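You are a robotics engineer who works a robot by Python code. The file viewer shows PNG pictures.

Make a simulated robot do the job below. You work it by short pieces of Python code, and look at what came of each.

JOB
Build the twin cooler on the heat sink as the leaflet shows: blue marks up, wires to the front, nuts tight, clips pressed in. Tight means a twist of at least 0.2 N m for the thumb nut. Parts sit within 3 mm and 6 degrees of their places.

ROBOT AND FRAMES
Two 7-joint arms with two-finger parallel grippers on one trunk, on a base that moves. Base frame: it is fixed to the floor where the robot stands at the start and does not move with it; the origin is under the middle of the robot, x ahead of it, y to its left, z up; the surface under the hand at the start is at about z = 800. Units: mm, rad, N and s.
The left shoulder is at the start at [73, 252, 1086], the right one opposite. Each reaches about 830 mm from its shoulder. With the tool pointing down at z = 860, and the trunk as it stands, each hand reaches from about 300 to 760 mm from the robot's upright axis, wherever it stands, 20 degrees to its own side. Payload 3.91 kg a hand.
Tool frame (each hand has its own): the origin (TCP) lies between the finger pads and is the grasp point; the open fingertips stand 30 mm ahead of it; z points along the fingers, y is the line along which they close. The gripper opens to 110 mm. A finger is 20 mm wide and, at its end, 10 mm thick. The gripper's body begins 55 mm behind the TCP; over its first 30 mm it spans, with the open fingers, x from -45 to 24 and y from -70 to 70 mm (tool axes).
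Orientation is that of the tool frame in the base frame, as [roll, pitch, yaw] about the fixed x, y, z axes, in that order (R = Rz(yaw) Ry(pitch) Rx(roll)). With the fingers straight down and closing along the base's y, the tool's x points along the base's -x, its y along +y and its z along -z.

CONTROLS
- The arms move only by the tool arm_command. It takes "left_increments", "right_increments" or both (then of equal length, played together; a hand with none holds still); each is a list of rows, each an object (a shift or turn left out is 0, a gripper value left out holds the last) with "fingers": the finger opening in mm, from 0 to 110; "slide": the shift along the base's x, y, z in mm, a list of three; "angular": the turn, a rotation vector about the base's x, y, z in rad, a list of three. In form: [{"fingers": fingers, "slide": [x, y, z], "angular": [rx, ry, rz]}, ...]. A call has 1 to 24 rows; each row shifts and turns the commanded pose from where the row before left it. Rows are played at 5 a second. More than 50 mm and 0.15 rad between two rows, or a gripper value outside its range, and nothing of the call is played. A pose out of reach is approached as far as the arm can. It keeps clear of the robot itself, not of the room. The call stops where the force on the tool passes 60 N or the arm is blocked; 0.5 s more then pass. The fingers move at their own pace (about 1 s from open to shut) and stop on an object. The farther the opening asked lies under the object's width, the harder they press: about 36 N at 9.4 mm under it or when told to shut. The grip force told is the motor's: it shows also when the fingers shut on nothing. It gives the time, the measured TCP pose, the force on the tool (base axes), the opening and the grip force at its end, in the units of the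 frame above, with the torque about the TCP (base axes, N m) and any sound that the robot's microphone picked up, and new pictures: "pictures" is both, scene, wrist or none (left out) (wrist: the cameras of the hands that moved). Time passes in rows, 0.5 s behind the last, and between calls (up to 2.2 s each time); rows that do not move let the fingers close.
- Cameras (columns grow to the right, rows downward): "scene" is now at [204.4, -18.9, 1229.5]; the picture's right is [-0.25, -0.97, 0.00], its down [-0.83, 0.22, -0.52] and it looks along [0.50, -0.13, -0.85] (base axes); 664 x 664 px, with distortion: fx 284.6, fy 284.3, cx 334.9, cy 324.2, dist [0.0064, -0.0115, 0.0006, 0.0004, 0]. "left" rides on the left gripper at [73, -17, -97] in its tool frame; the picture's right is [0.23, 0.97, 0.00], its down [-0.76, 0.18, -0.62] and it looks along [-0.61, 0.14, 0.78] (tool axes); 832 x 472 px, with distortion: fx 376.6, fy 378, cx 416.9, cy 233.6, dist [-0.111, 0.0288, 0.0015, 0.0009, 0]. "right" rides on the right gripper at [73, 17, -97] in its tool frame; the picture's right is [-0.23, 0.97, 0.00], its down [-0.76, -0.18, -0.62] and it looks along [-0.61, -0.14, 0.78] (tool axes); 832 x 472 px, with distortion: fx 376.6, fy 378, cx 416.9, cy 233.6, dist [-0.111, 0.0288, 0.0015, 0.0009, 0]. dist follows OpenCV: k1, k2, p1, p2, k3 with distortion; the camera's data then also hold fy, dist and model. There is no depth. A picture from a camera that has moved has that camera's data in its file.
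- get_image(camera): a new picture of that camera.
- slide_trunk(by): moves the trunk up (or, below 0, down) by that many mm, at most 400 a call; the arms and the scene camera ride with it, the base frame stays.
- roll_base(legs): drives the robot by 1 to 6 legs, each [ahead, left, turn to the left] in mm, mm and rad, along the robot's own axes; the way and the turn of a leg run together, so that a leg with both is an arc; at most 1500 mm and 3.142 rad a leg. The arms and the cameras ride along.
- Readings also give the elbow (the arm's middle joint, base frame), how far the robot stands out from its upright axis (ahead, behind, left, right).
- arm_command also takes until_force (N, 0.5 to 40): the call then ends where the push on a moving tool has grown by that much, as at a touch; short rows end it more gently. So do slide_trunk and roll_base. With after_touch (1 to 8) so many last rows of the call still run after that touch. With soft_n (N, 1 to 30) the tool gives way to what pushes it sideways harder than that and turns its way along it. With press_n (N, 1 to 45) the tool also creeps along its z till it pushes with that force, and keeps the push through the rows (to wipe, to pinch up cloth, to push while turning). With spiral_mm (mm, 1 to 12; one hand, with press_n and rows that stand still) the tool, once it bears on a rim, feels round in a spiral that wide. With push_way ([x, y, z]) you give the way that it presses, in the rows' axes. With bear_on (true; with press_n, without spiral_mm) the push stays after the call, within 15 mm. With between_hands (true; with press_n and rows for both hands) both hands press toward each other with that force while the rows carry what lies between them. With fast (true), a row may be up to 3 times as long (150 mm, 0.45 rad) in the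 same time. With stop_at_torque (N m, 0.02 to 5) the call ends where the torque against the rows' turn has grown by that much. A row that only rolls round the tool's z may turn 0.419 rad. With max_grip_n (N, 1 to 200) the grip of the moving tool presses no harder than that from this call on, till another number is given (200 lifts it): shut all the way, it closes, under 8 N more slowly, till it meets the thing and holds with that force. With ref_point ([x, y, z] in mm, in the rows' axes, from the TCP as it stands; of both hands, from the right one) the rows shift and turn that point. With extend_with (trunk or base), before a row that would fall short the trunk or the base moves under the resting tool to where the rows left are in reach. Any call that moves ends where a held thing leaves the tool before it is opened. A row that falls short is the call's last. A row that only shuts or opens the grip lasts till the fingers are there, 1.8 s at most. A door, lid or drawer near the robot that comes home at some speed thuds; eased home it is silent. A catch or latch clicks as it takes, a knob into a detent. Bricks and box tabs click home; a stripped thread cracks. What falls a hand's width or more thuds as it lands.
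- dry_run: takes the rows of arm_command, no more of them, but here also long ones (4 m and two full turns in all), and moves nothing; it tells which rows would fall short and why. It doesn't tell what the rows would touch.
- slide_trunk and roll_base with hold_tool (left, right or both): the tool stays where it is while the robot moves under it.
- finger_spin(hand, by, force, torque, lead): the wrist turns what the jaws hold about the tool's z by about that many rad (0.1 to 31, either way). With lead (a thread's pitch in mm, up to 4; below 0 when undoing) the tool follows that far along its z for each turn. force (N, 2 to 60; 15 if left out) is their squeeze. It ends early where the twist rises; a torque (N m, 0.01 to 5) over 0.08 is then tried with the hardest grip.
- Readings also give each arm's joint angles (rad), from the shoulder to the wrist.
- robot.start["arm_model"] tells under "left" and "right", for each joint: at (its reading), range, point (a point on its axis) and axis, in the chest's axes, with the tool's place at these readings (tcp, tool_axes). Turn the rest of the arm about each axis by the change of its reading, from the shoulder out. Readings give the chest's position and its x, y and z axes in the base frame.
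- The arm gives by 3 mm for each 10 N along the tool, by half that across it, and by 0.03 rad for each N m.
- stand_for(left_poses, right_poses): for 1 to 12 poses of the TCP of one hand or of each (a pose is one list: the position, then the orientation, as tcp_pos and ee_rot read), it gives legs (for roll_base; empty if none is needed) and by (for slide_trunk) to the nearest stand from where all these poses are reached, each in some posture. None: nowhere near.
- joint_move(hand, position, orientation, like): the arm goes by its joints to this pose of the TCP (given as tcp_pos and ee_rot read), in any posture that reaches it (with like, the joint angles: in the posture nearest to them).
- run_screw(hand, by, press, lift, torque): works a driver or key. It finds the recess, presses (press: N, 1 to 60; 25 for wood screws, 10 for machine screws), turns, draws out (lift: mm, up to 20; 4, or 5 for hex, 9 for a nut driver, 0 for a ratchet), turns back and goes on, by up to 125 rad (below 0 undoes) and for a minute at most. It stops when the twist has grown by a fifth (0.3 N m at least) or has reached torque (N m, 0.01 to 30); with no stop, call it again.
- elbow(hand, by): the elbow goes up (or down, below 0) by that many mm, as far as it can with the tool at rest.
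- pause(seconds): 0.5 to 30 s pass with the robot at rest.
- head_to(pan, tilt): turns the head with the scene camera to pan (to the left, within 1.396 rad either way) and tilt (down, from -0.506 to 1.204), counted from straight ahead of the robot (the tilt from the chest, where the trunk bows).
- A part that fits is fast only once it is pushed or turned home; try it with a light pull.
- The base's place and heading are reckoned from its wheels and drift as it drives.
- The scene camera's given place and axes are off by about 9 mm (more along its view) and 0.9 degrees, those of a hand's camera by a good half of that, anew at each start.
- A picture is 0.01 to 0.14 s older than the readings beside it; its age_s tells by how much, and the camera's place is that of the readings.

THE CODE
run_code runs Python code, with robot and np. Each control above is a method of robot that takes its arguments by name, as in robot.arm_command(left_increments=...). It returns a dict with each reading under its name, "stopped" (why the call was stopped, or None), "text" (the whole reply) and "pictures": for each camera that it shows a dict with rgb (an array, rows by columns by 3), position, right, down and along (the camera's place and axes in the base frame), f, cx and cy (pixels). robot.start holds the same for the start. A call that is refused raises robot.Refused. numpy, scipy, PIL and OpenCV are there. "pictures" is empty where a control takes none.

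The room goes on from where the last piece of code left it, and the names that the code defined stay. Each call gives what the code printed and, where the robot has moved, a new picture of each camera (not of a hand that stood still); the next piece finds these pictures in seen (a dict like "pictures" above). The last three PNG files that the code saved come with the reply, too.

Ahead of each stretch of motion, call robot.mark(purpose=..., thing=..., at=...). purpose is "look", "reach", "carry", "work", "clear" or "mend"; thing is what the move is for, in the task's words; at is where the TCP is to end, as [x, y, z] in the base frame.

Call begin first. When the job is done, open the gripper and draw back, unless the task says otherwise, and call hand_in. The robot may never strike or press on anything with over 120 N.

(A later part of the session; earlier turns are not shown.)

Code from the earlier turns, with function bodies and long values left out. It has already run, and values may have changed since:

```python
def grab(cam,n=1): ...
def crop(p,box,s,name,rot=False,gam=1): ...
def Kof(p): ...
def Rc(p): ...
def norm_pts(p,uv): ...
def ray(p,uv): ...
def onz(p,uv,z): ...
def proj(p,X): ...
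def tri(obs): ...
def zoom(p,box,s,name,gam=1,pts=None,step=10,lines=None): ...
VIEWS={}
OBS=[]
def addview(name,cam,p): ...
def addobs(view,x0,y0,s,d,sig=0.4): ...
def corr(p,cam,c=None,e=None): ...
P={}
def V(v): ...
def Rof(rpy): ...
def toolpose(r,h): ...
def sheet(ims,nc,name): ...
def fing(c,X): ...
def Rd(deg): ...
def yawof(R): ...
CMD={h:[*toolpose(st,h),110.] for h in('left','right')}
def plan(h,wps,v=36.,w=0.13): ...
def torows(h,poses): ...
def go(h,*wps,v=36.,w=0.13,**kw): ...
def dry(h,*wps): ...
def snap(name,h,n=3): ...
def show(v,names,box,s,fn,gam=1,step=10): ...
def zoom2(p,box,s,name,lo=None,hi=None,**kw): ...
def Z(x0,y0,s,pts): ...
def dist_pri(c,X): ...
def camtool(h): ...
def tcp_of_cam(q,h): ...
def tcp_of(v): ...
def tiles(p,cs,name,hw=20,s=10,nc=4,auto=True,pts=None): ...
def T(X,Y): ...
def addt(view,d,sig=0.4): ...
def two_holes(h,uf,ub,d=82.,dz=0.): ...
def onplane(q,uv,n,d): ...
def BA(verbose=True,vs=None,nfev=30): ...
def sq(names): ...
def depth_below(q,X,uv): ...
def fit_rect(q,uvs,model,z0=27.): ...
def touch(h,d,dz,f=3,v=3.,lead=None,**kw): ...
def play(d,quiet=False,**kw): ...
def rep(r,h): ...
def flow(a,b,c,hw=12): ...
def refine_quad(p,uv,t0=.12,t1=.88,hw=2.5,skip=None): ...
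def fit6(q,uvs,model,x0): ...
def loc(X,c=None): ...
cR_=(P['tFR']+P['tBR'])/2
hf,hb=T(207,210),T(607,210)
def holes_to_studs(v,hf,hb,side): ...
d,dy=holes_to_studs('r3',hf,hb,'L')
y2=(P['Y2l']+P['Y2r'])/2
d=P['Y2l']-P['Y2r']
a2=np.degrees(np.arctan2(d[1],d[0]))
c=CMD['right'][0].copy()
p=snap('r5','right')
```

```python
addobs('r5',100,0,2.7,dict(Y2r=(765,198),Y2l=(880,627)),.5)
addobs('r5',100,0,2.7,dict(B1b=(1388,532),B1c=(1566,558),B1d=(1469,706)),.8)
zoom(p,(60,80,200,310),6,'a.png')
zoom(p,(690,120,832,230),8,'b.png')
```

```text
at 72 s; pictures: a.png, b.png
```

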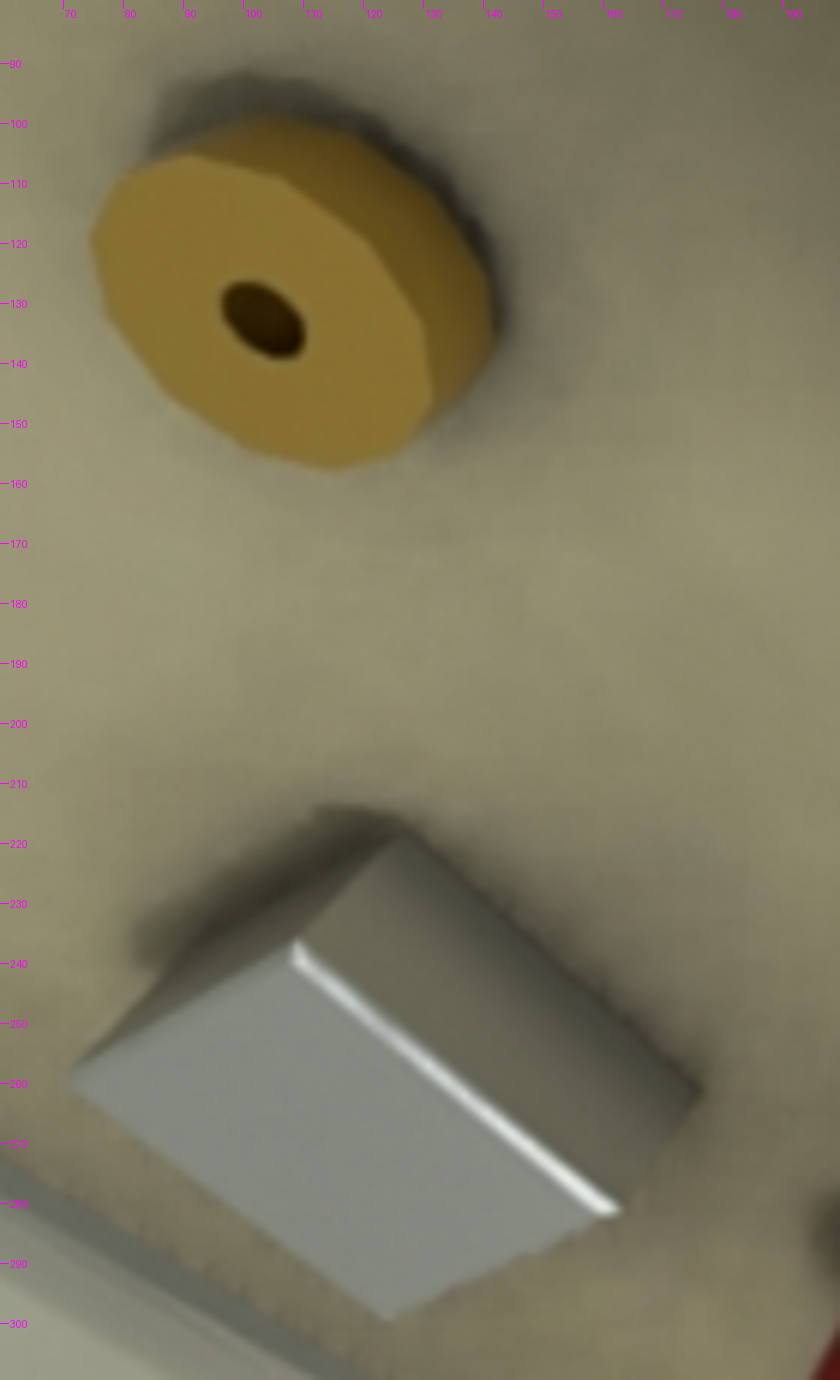

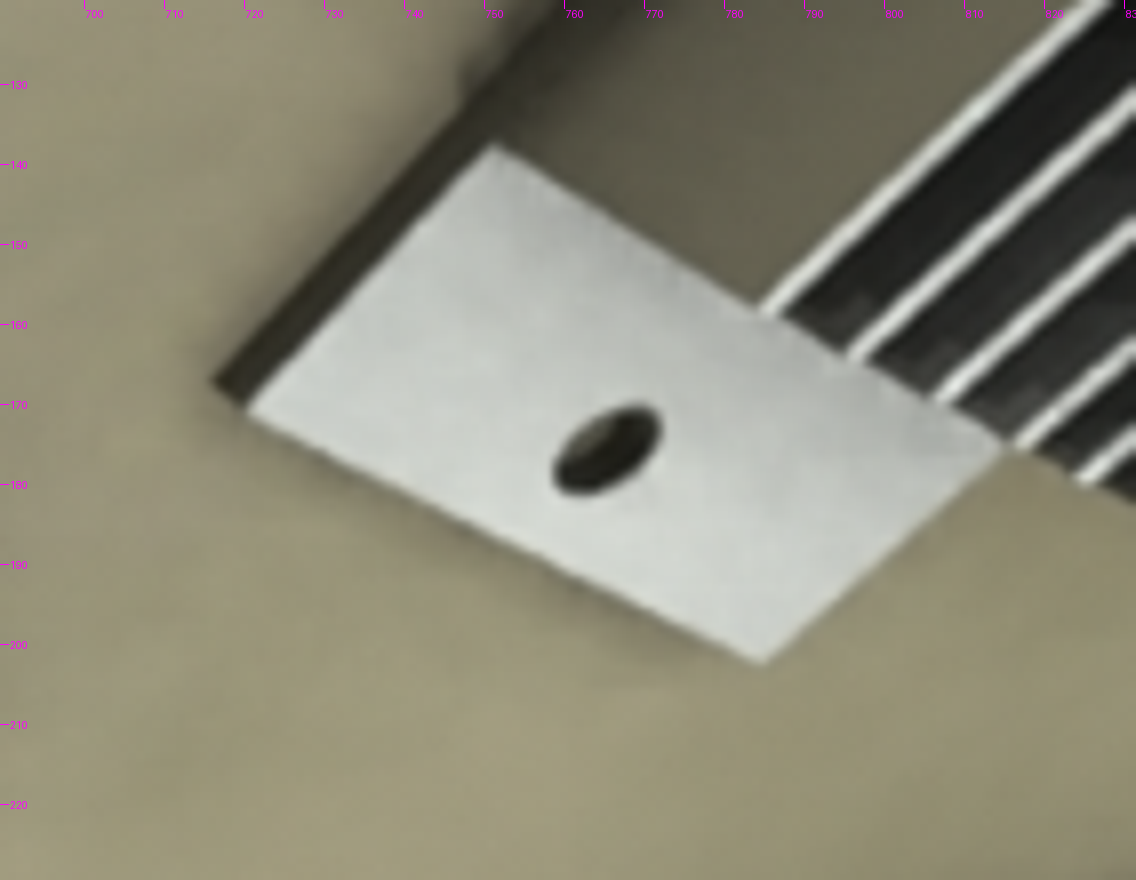

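```python
addobs('r5',60,80,6,dict(nB=(264,320)));addobs('r5',60,80,6,dict(B2c=(296,952),B2d=(614,1211),B2a=(387,1322),B2b=(67,1082)),.8)
addobs('r5',690,120,8,dict(F1b=(607,450),F1c1=(246,411),F1c2=(763,665)),.5)
BA(['tFL','nB','B1a','B1b','B1c','B1d','B2a','B2b','B2c','B2d'])
q=V('r5');t,R=tcp_of('r5');y2=(P['Y2l']+P['Y2r'])/2; d=P['Y2l']-P['Y2r']; a2=np.degrees(np.arctan2(d[1],d[0]));print(t,yawof(R),y2,a2)
nn=onz(q,Z(60,80,6,[(90,238),(118,178),(192,154),(283,178),(370,243),(423,323),(433,400),(400,455),(332,472),(248,450),(165,392),(106,315)]),P['nB'][2])-P['nB'];print(np.linalg.norm(nn,axis=1),np.degrees(np.arctan2(nn[:,1],nn[:,0]))%30)
print('hole',np.linalg.norm(onz(q,Z(60,80,6,[(224,292),(304,348),(280,297),(248,343)]),P['nB'][2])-P['nB'],axis=1))
print('plate thick',depth_below(q,P['F1c1'],Z(690,120,8,[(210,381)])[0]),'fin h',-depth_below(q,onz(q,Z(690,120,8,[(493,143)])[0],P['F1c1'][2]),Z(690,120,8,[(755,308)])[0]))
off=CMD['right'][0]-t
tgt=np.r_[y2[:2],832.8]+off
r=go('right',(tgt,Rd(yawof(CMD['right'][1])+a2-yawof(R)),68),v=20)
r=go('right',(None,None,48),max_grip_n=22)
robot.mark(purpose='carry',thing='second yellow frame',at=[*cR_[:2],872])
c=CMD['right'][0].copy()
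r=go('right',(c+[0,0,30],),(c+[-15,25,90],Rd(50)),([465,-190,955],Rd(15)),([cR_[0]+1.3,cR_[1],950],Rd(-4.8)),v=32)
p=snap('r6','right')
q=V('r6'); nm=['tFL','tBL','oL','pFR','scBR','sC','F1b','mBR','nA','pFL']
tiles(p,[(376,113),(430,291)]+list(proj(q,[P[n_] for n_ in nm])),'a.png')
```

```text
cost 156.2 rms 0.30 big: [('l12', 'tFL', array([0.6, 1.2])), ('r4', 'tFR', array([0.4, 2. ])), ('r4', 'sC', array([1.2, 0.6]))] GP [ 0.76  9.78 29.48] [0.16 0.08 0.56] fing rms 0.52
left mount [ 71.04 -11.81 -97.42] [ 0.29 -0.3   0.22] sd [0.16 0.33 0.36]
right mount [ 81.06  21.2  -98.87] [-0.43  0.42 -0.15] sd [0.21 0.39 0.44]
tFL [379.87  -7.26 899.78] [0.29 0.24 0.44]
nB [ 636.03 -470.36  813.09] [0.8  0.64 0.59]
B1a [ 500.99 -258.39  819.23] [0.47 0.41 0.52]
B1b [ 471.85 -283.94  819.2 ] [0.45 0.42 0.52]
B1c [ 446.77 -255.1   819.23] [0.41 0.38 0.52]
B1d [ 475.87 -229.69  819.24] [0.41 0.37 0.52]
B2a [ 740.84 -414.3   819.24] [1.2  0.75 0.52]
B2b [ 730.74 -451.93  819.23] [1.18 0.76 0.52]
B2c [ 693.74 -441.68  819.23] [1.03 0.71 0.52]
B2d [ 703.61 -404.27  819.22] [1.05 0.7  0.52]
[ 537.62 -362.57  871.98] 61.973771886765284 [ 537.46 -364.39  819.22] 61.81770529671198
[13.34 13.34 13.45 13.51 13.48 13.51 13.45 13.51 13.45 13.42 13.37 13.51] [16.16 16.47 14.9  15.48 14.87 15.67 15.92 15.51 15.39 15.51 14.81 15.12]
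hole [3.3  3.34 2.98 3.07]
plate thick 3.8000000000000043 fin h 22.0
[73.5] right pos [ 536.8 -365.6  833.1] cmd-err [-0.4   0.27  0.28] yaw 62.09 tilt [0.18 0.03] F [-0.4, -1.0, 0.1] T [0.02, 0.02, 0.0] w 68.0 gf 0.0
    ["right joints allow a turn about the tool's z of: [3.491, -2.443]"]
[74.4] right pos [ 536.9 -365.6  833.1] cmd-err [-0.3   0.27  0.28] yaw 62.09 tilt [0.18 0.03] F [1.0, 0.2, 1.1] T [-0.02, 0.01, 0.02] w 54.9 gf 20.5
    ["right joints allow a turn about the tool's z of: [3.491, -2.443]"]
[77.5] right pos [415.6 -84.9 949.2] cmd-err [-0.16  1.4  -0.8 ] yaw -4.50 tilt [-0.18 -0.13] F [0.2, 0.0, 0.5] T [-0.02, 0.03, 0.02] w 55.0 gf 20.5
    ["right joints allow a turn about the tool's z of: [1.396, -4.538]"]
r6 mount [ 73.59  17.25 -95.42] [0.1  0.   0.21]
at 77 s; pictures: scene, right, a.png
```

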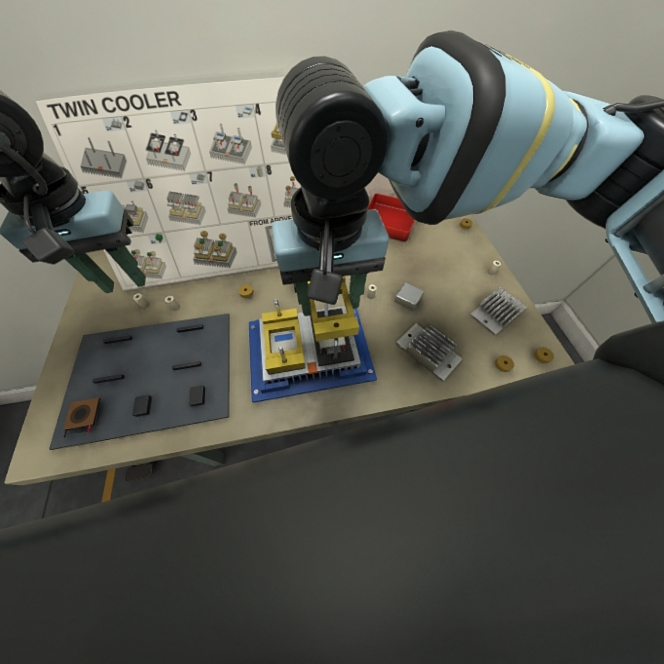

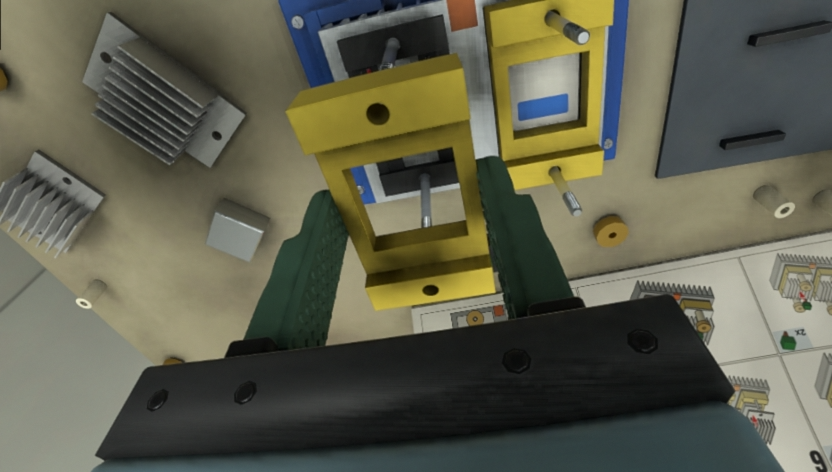

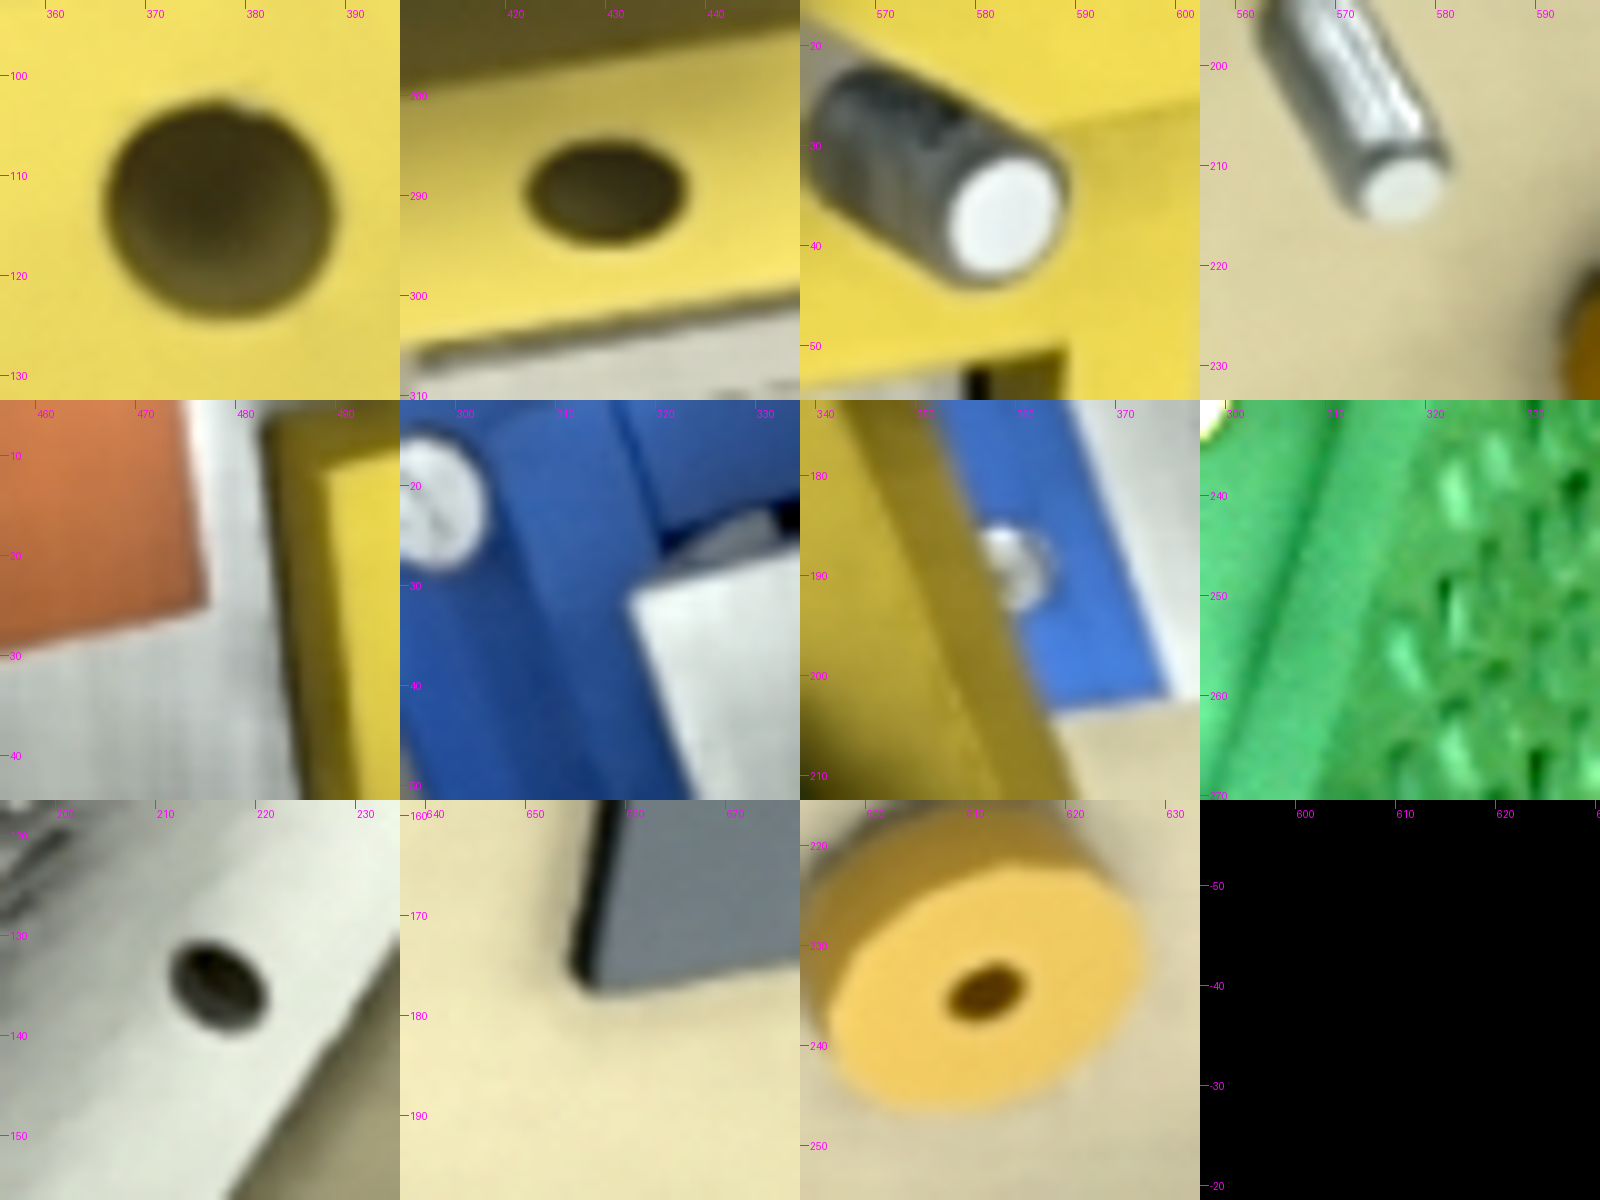

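```python
OBS[:]=[o for o in OBS if not(o[0]=='r4' and o[1]=='tFR')]
addt('r6',dict(tFL=(1005,216),tBL=(1401,192),oL=(211,607),pFR=(628,596),scFR=(437,503),pBR=(1170,700),F1b=(219,988),mBR=(595,997),nA=(987,992)))
hf,hb=T(220,211),T(607,192)
BA(False)
d,dy=holes_to_studs('r6',hf,hb,'R');print(d,dy)
if np.abs(d[:2]).max()<3 and abs(dy)<1:
    r=touch('right',d[:2],81,f=7,v=10,lead=8,R=Rd(yawof(CMD['right'][1])+dy))
    p=snap('r7','right')
    zoom(p,(150,0,700,330),2.9,'a.png',step=20)
```

```text
cost 165.1 rms 0.29 big: [('l12', 'tFL', array([0.6, 1.2])), ('r4', 'sC', array([1.3, 0.6]))] GP [ 0.75  9.78 29.4 ] [0.16 0.08 0.56] fing rms 0.53
left mount [ 70.98 -11.77 -97.47] [ 0.31 -0.31  0.23] sd [0.16 0.33 0.36]
right mount [ 81.27  21.11 -98.91] [-0.5   0.46 -0.16] sd [0.2  0.38 0.44]
tcp [415.   -85.52 948.95] -4.5187092382926775 [-0.07 -0.26] cmd [415.76 -86.3  950.  ] holes [40.75 -0.04 14.25] [-41.25   0.04  14.25]
front [ -0.63  -0.47 -34.91] back [ -0.74  -0.94 -34.89]
[ -0.69  -0.71 -34.9 ] -0.33069601676529475
[81.5] right pos [415.  -86.1 874.1] cmd-err [-0.07  0.91  5.1 ] yaw -5.08 tilt [-0.08 -0.2 ] F [0.7, -0.5, 0.2] T [0.03, 0.0, -0.02] w 55.0 gf 20.8
    ["right joints allow a turn about the tool's z of: [1.396, -4.538]", "stopped in row 10 (right hand): the force on the tool changed by as much as was asked; the commanded pose now lies on the row's line, as far along as the tool got"]
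r7 mount [ 73.16  16.35 -96.79] [-0.02  0.07 -0.05]
at 81 s; pictures: scene, right, a.png
```

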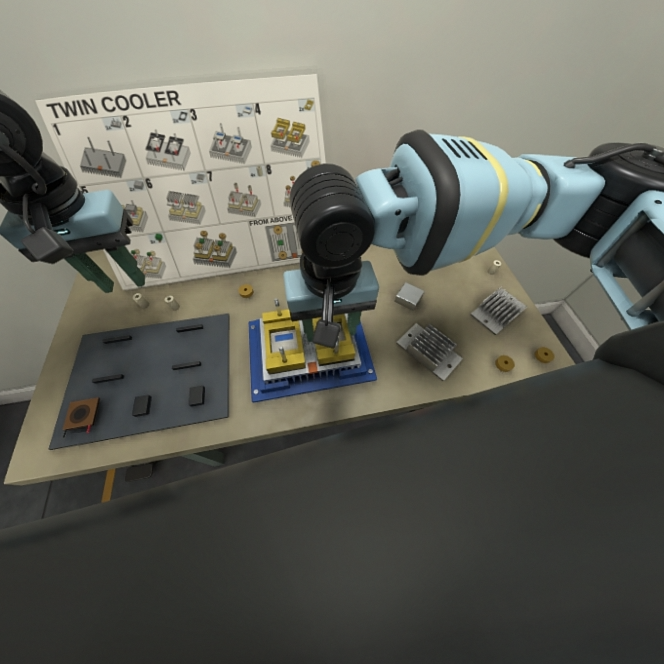

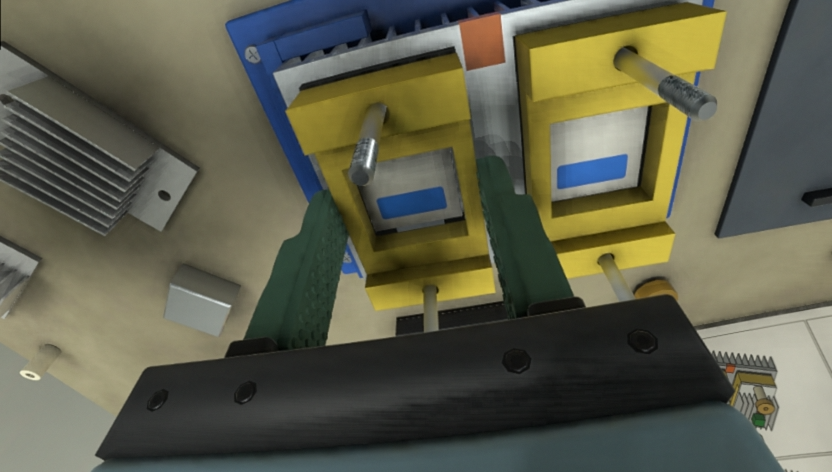

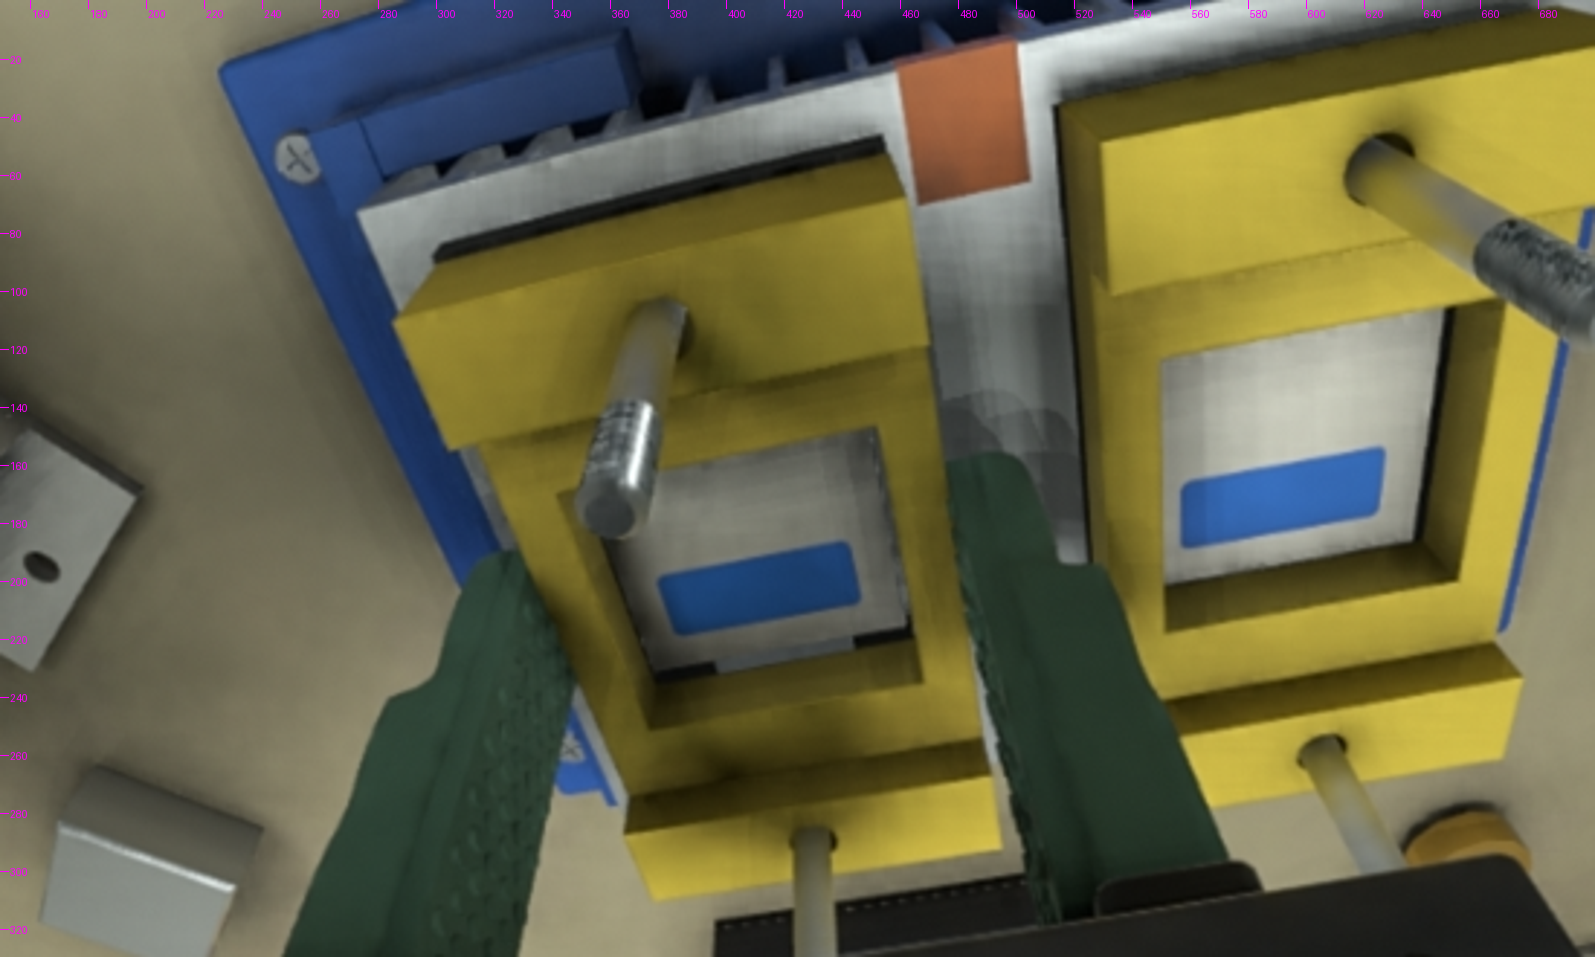

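```python
addobs('r7',150,0,2.9,dict(tFR=(606,515),oR=(919,207),oL=(1030,181),pFR=(356,211),scFR=(297,159),F1b=(42,567)),.6)
robot.mark(purpose='clear',thing='second yellow frame',at=[415,-87,935])
r=go('right',(None,None,62))
def sq2(names):
    X=np.array([P[k] for k in names]);c=X.mean(0)
    a=np.angle(np.sum([(complex(*(X[(i+1)%4]-X[i])[:2]))**4 for i in range(4)]))/4
    return c,np.degrees(a)
b1=sq2(['B1a','B1b','B1c','B1d']);b2=sq2(['B2a','B2b','B2c','B2d']);print(b1,b2)
c=CMD['right'][0].copy()
robot.mark(purpose='reach',thing='aluminium block',at=[*b1[0][:2],843])
r=go('right',([c[0],c[1],905],),([c[0]+3,c[1]-25,925],None,54),([b1[0][0]-12,b1[0][1]+30,905],Rd(b1[1]*.8)),([*b1[0][:2],870],Rd(b1[1])),v=32)
p=snap('r8','right')
show('r8',['B1a','B1b','B1c','B1d'],(300,40,540,260),5,'a.png',step=20)
dry('right',([*b2[0][:2],900],Rd(b2[1])),([*b2[0][:2],842],))
dry('right',([*P['nB'][:2],900],Rd(-5)),([*P['nB'][:2],833],))
dry('right',([*P['nD'][:2],900],Rd(-5)),([*P['nD'][:2],833],),([*P['nC'][:2],833],))
```

```text
[82.0] right pos [415.  -86.2 874. ] cmd-err [-0.07  0.81 -0.1 ] yaw -5.08 tilt [-0.08 -0.2 ] F [-0.8, 0.1, 0.0] T [0.01, 0.02, -0.03] w 62.2 gf 0.1
    ["right joints allow a turn about the tool's z of: [1.396, -4.538]"]
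(array([ 473.87, -256.74,  819.21]), np.float64(41.15124848877845)) (array([ 717.22, -427.95,  819.22]), np.float64(-15.107112778650228))
[84.5] right pos [ 472.7 -254.6  870. ] cmd-err [-1.17  2.14  0.  ] yaw 40.94 tilt [0.19 0.04] F [-0.6, 0.4, -0.2] T [0.02, -0.01, 0.0] w 54.3 gf 0.1
    ["right joints allow a turn about the tool's z of: [2.618, -3.316]"]
r8 mount [ 72.63  15.44 -97.14] [ 0.13 -0.02 -0.13]
right hand would fall short: row 1, 2 (row 1: the arm is stretched; short by 26.0 mm and 0.087 rad; the last pose is in reach with the trunk moved by -200.0 mm; with extend_with the robot looks for a place from which the rows are in reach)
every row is in reach
every row is in reach
at 84 s; pictures: scene, right, a.png
```

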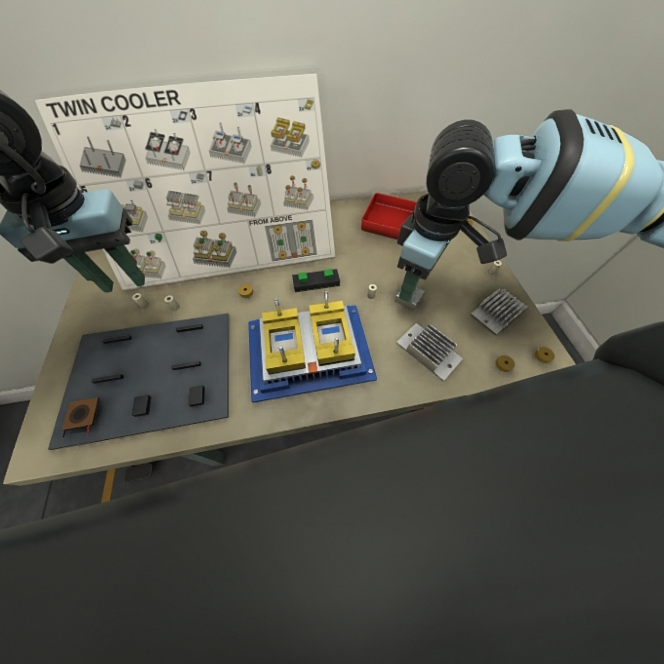

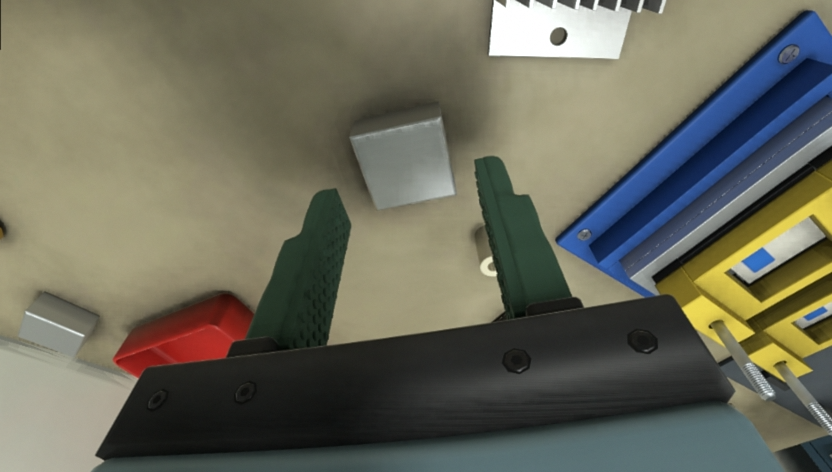

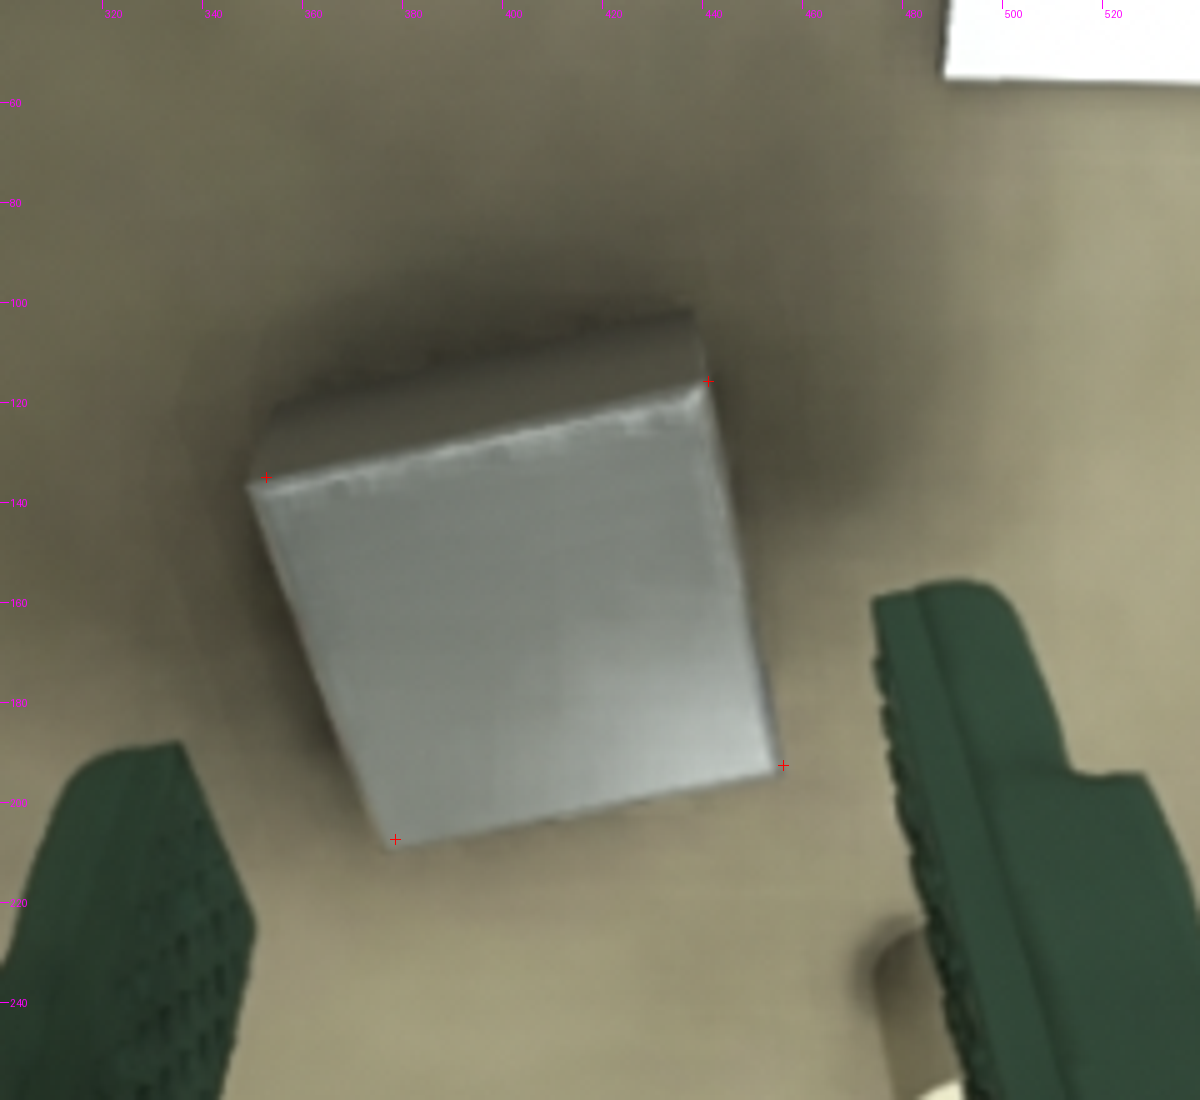

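```python
addobs('r8',300,40,5,dict(B1b=(247,485),B1c=(710,383),B1d=(780,770),B1a=(388,851)),.7)
addobs('r8',0,0,1,dict(F1b=(559,36.3),F1c1=(488.3,55.2),F1c2=(619.5,58.6),scFR=(789.7,54),scBR=(584.6,234.3)),.9)
BA(False)
t,R=tcp_of('r8');b1=sq2(['B1a','B1b','B1c','B1d']);print(t,yawof(R),b1)
off=CMD['right'][0]-t
tgt=np.r_[b1[0][:2],b1[0][2]-6.8+30]+off
r=go('right',(tgt,Rd(yawof(CMD['right'][1])+b1[1]-yawof(R)),50),v=16)
r=go('right',(None,None,30),max_grip_n=25)
p=snap('r9','right')
zoom(p,(300,80,540,300),5,'a.png',step=20)
```

```text
cost 180.8 rms 0.31 big: [('l12', 'tFL', array([0.6, 1.2])), ('r4', 'sC', array([1.3, 0.7])), ('r8', 'B1b', array([1.4, 0. ])), ('r8', 'B1c', array([-1.3,  0.8]))] GP [ 0.76  9.79 29.42] [0.16 0.08 0.55] fing rms 0.53
left mount [ 71.01 -11.8  -97.45] [ 0.3  -0.3   0.22] sd [0.16 0.33 0.36]
right mount [ 81.33  21.13 -98.99] [-0.49  0.47 -0.17] sd [0.2  0.37 0.43]
[ 473.68 -254.94  869.94] 41.056647563691214 (array([ 473.91, -256.76,  819.32]), np.float64(41.28597182059553))
[85.5] right pos [ 474.7 -256.1  841.2] cmd-err [ 0.59  2.45 -1.38] yaw 41.57 tilt [0.23 0.  ] F [0.5, 0.2, 0.9] T [0.06, -0.02, 0.0] w 50.0 gf 0.1
    ["right joints allow a turn about the tool's z of: [2.618, -3.316]"]
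[86.5] right pos [ 474.7 -256.1  841.2] cmd-err [ 0.59  2.45 -1.38] yaw 41.46 tilt [0.23 0.  ] F [0.2, -0.1, -0.5] T [-0.01, 0.01, -0.04] w 39.5 gf 23.7
    ["right joints allow a turn about the tool's z of: [2.618, -3.316]"]
r9 mount [ 74.87  15.71 -97.17] [-0.07  0.09 -0.12]
at 87 s; pictures: scene, right, a.png
```

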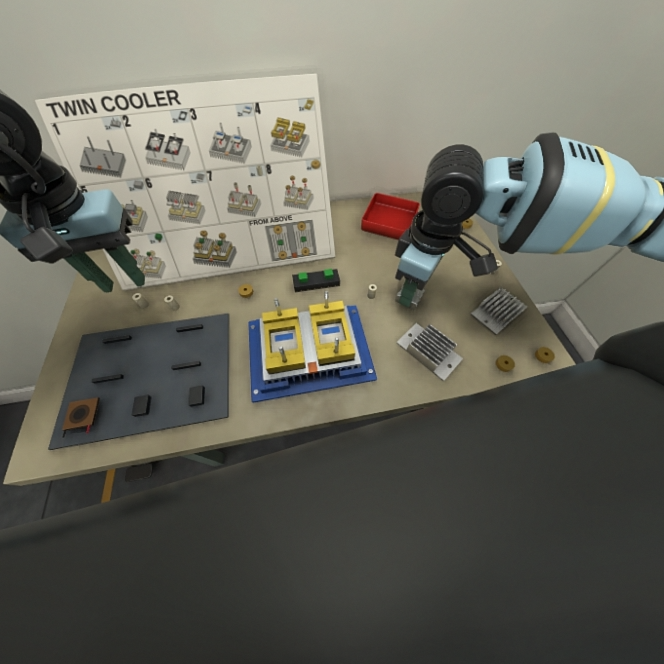

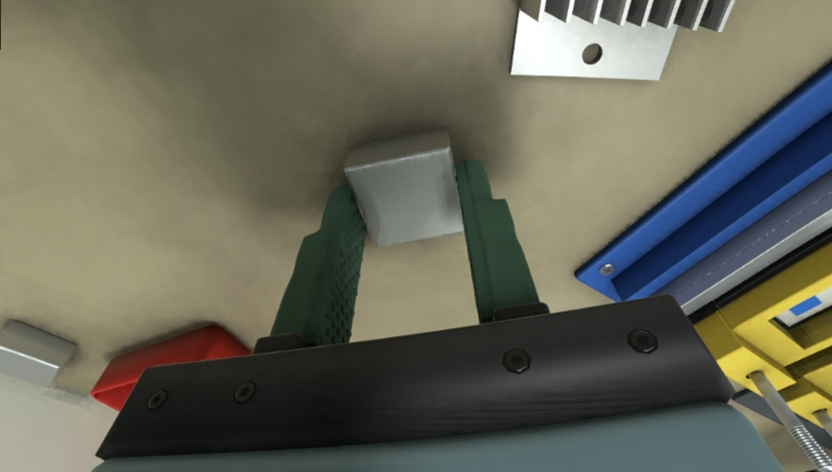

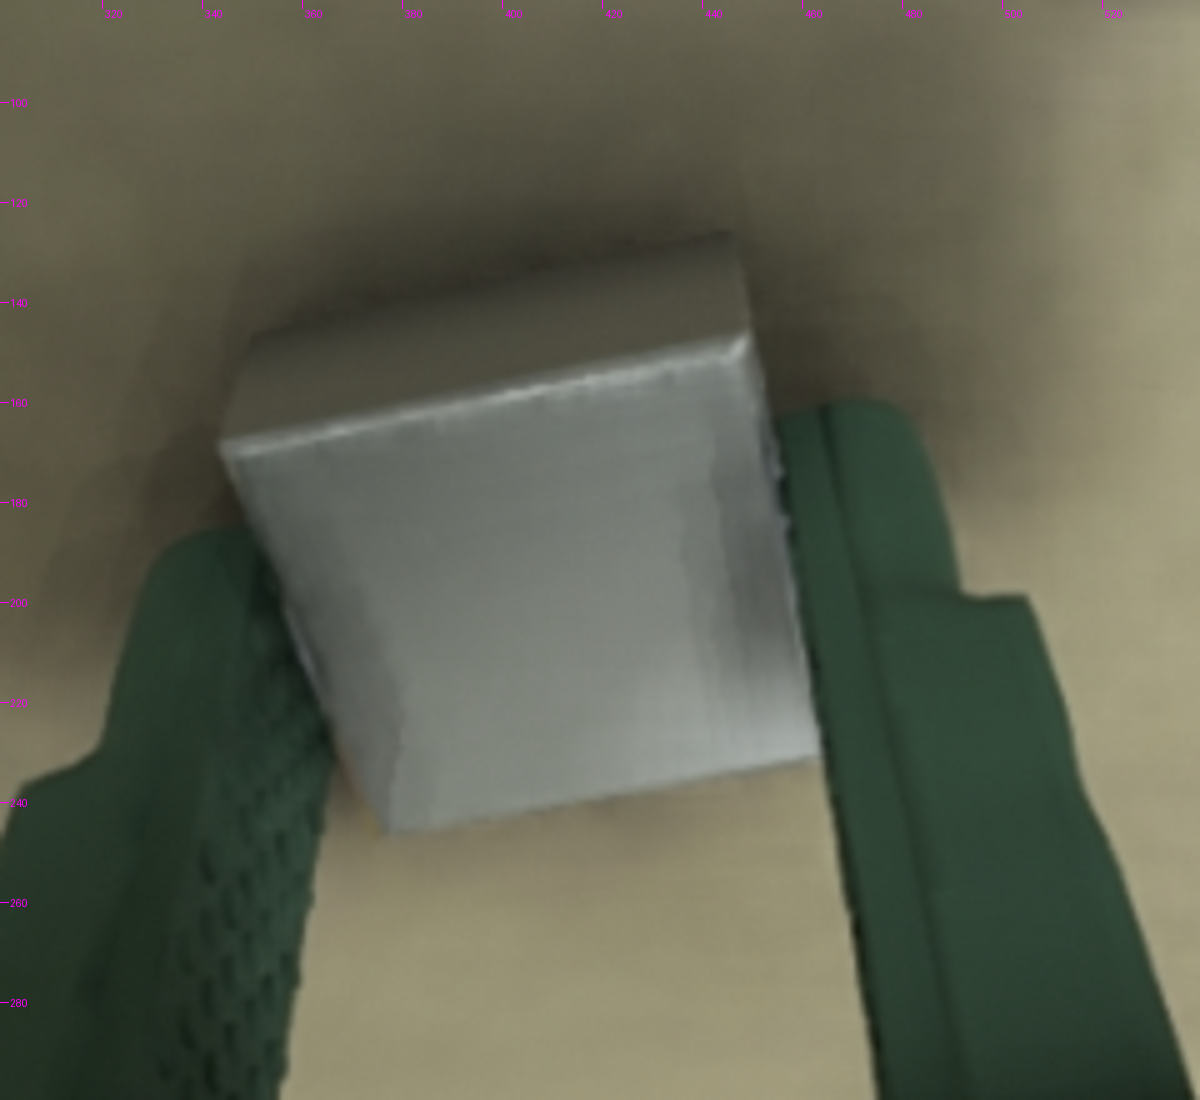

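```python
mr=camtool('right')
BLK=[(19.6,-19.6),(19.6,19.6),(-19.6,19.6),(-19.6,-19.6)]
uvb=Z(300,80,5,[(221,447),(751,338),(822,753),(385,835)])
x,res=fit_rect(mr,uvb,BLK,22);print(x,res)
print('at z=22.6',onz(mr,uvb,22.6),'bottom',onz(mr,Z(300,80,5,[(256,335),(735,232)]),41))
wl=onz(V('r7'),Z(150,0,2.9,[(1161,360),(1462,581),(1164,634)]),851);print(wl,(wl[0]+wl[1])/2)
tgt=np.r_[(wl[0]+wl[1])[:2]/2+[.3,-1],905]
robot.mark(purpose='carry',thing='aluminium block',at=[*tgt[:2],881])
c=CMD['right'][0].copy()
r=go('right',(c+[0,0,30],),(c+[-12,25,90],Rd(28)),([435,-150,955],Rd(8)),(tgt+[0,-20,50],Rd(-4.8)),(tgt+[0,0,38],),(tgt,),v=30)
p=snap('r10','right')
zoom(p,(260,20,560,320),5,'a.png',step=20)
```

```text
[ 0.04 -0.01 24.05 -0.  ] [ 1.12  0.03 -0.96 -0.32  1.03  0.31 -1.19  0.04]
at z=22.6 [[ 20.4  -19.61  22.6 ]
 [ 20.24  19.84  22.6 ]
 [-18.04  19.29  22.6 ]
 [-18.54 -18.55  22.6 ]] bottom [[ 20.35 -19.54  41.  ]
 [ 20.29  19.98  41.  ]]
[[398.64 -29.02 851.  ]
 [443.55   9.39 851.  ]
 [440.07 -32.69 851.  ]] [421.1   -9.81 851.  ]
[89.7] right pos [422.2  -9.4 906.3] cmd-err [0.8  1.41 1.3 ] yaw -4.85 tilt [ 0.16 -0.16] F [-0.6, -1.1, -0.5] T [0.0, -0.01, 0.01] w 39.5 gf 23.7
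    ["right joints allow a turn about the tool's z of: [1.396, -4.538]"]
r10 mount [ 73.1   17.81 -96.67] [ 0.1   0.14 -0.09]
at 90 s; pictures: scene, right, a.png
```

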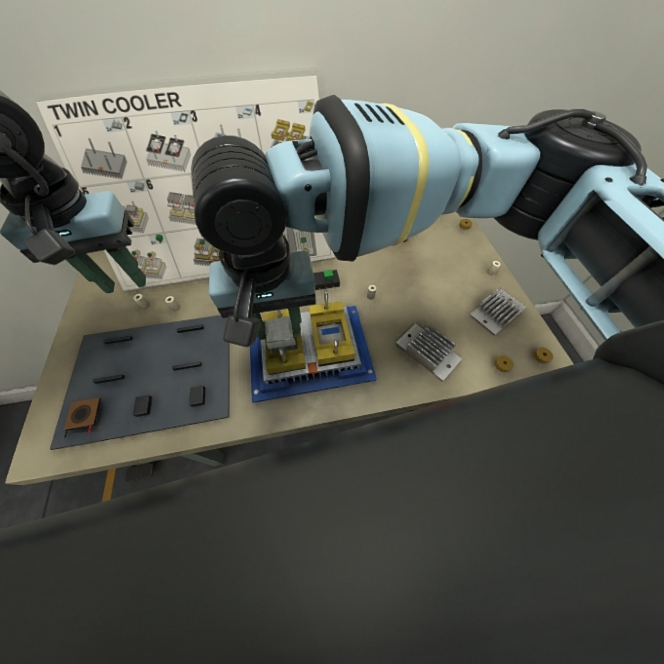

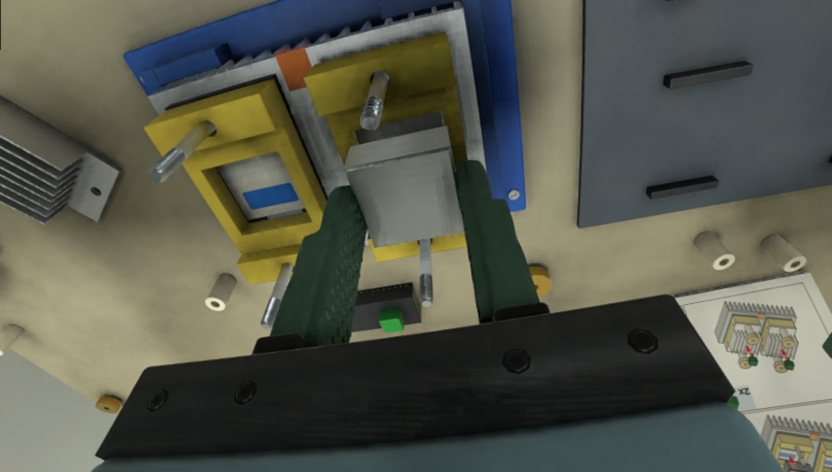

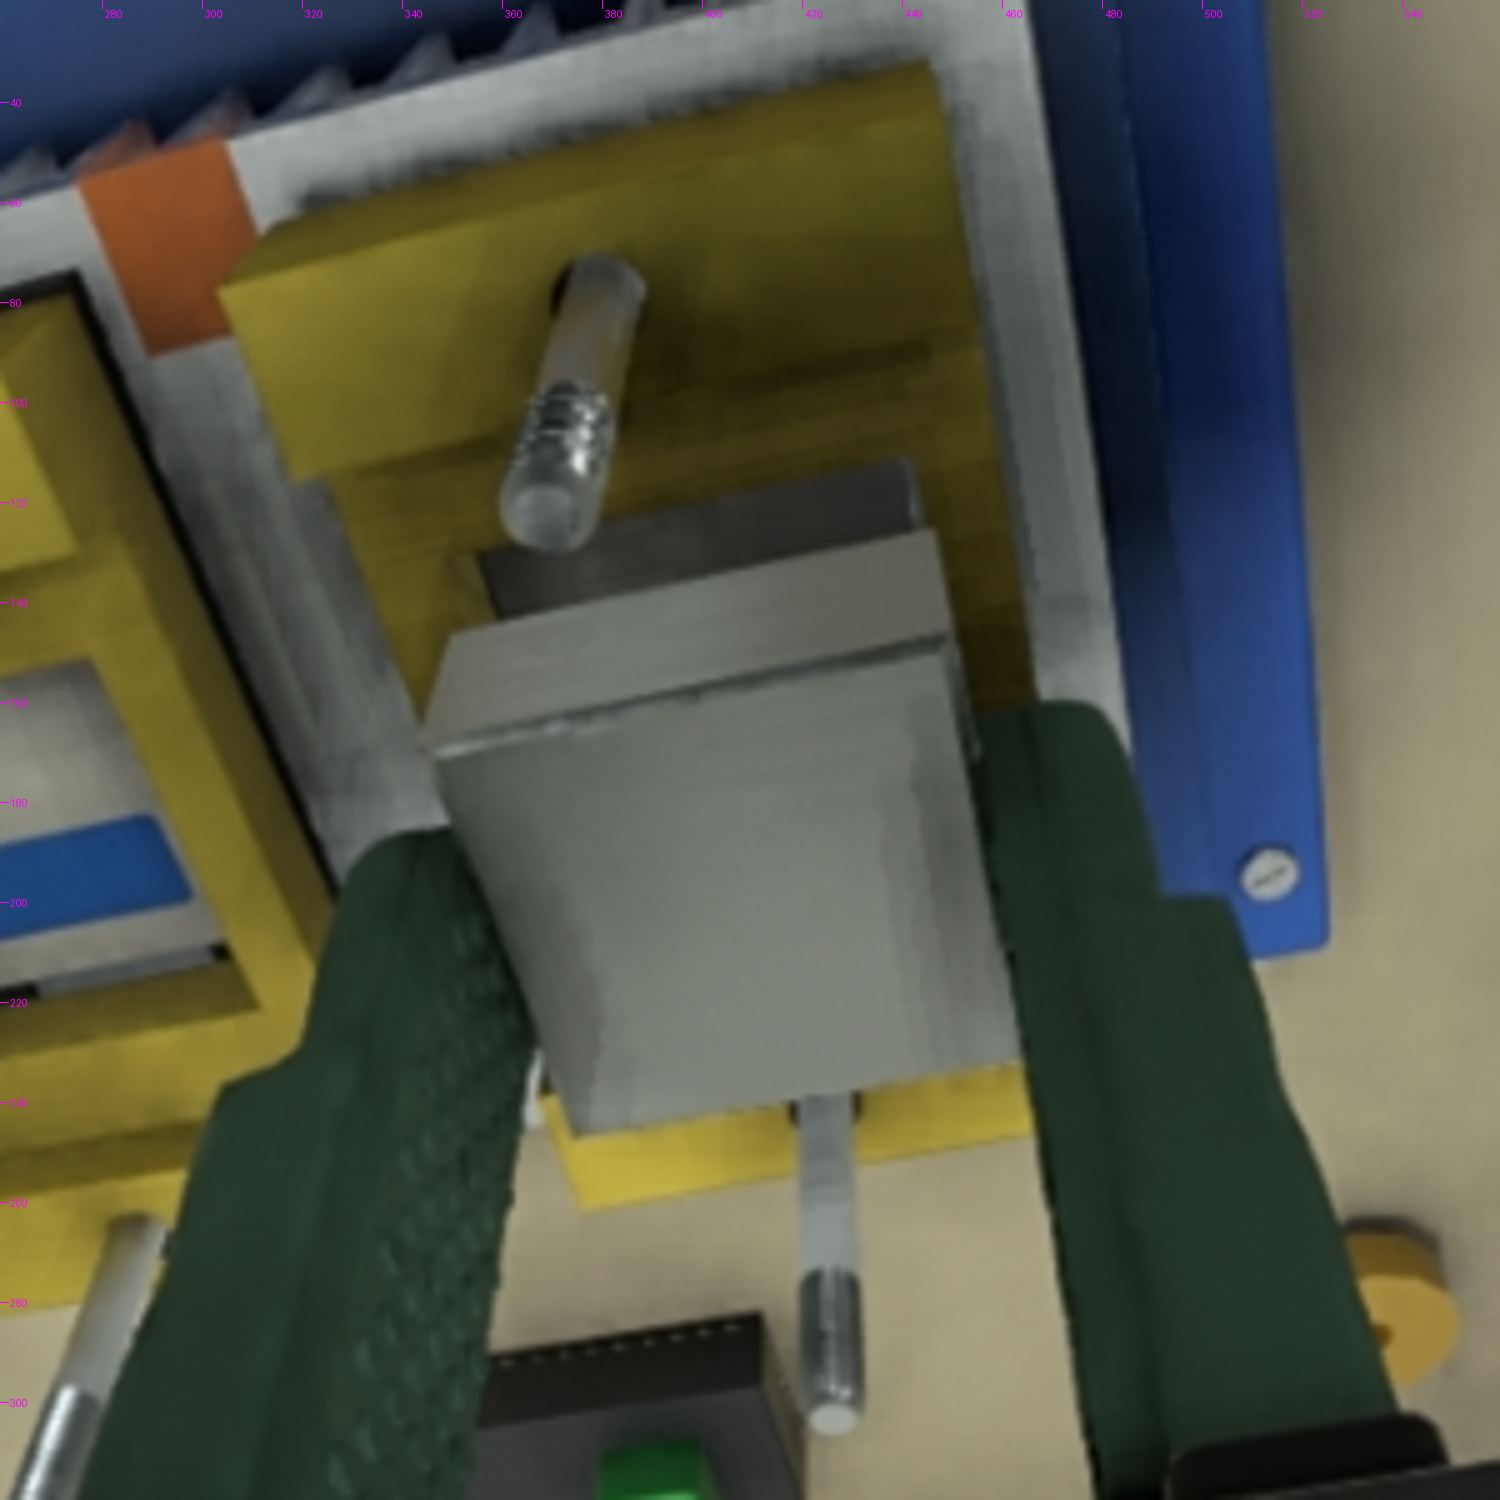

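```python
addobs('r10',260,20,5,dict(tFL=(540,514),tBL=(833,1419),oR=(150,359),scBL=(1269,874)),.5)
addobs('r10',0,0,1,dict(tFR=(155.3,176.5),sC=(214.3,303.7),sB=(723,260.3),sA=(794.3,263.7),F1b=(95.7,191),mBR=(580,228.3)),1.)
BA(False)
mr=camtool('right');q=V('r10');t,R=tcp_of('r10');print(t,yawof(R),np.degrees(R[:2,2]),CMD['right'][0])
bb=onz(mr,Z(260,20,5,[(452,636),(934,527)]),41.0);print(bb)
mc=t+R@np.array([bb[:,0].mean()-19.9,0,41]);print('block',mc)
print('window front',loc(onz(q,Z(260,20,5,[(478,553),(910,457)]),851)))
print('yellow top corners',loc(onz(q,Z(260,20,5,[(218,289),(944,108),(583,1213)]),859.8)))
print('from r7',loc(onz(V('r7'),Z(150,0,2.9,[(1161,360),(1462,581),(1164,634)]),851)))
```

```text
cost 187.8 rms 0.32 big: [('l12', 'tFL', array([0.6, 1.2])), ('r4', 'sC', array([1.3, 0.6])), ('r8', 'B1b', array([1.4, 0.1])), ('r8', 'B1c', array([-1.3,  0.8])), ('r10', 'sB', array([0. , 1.9])), ('r10', 'mBR', array([-1.5, -0.1]))] GP [ 0.77  9.79 29.44] [0.16 0.08 0.55] fing rms 0.53
left mount [ 71.01 -11.79 -97.43] [ 0.3  -0.3   0.22] sd [0.16 0.32 0.36]
right mount [ 81.38  21.15 -98.98] [-0.51  0.46 -0.15] sd [0.19 0.37 0.43]
[421.83  -8.84 905.83] -4.848135663288923 [ 0.05 -0.23] [421.4  -10.81 905.  ]
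[[ 20.37 -19.88  41.  ]
 [ 20.73  19.98  41.  ]]
block [421.22  -8.96 864.83]
window front [[-20.67 -19.23]
 [-20.7   18.96]]
yellow top corners [[-49.4  -29.49]
 [-49.39  26.37]
 [ 49.02 -29.69]]
from r7 [[-20.79 -21.86]
 [ 20.77  20.16]
 [ 20.81 -22.06]]
at 90 s; pictures: none, as the robot has not moved
```

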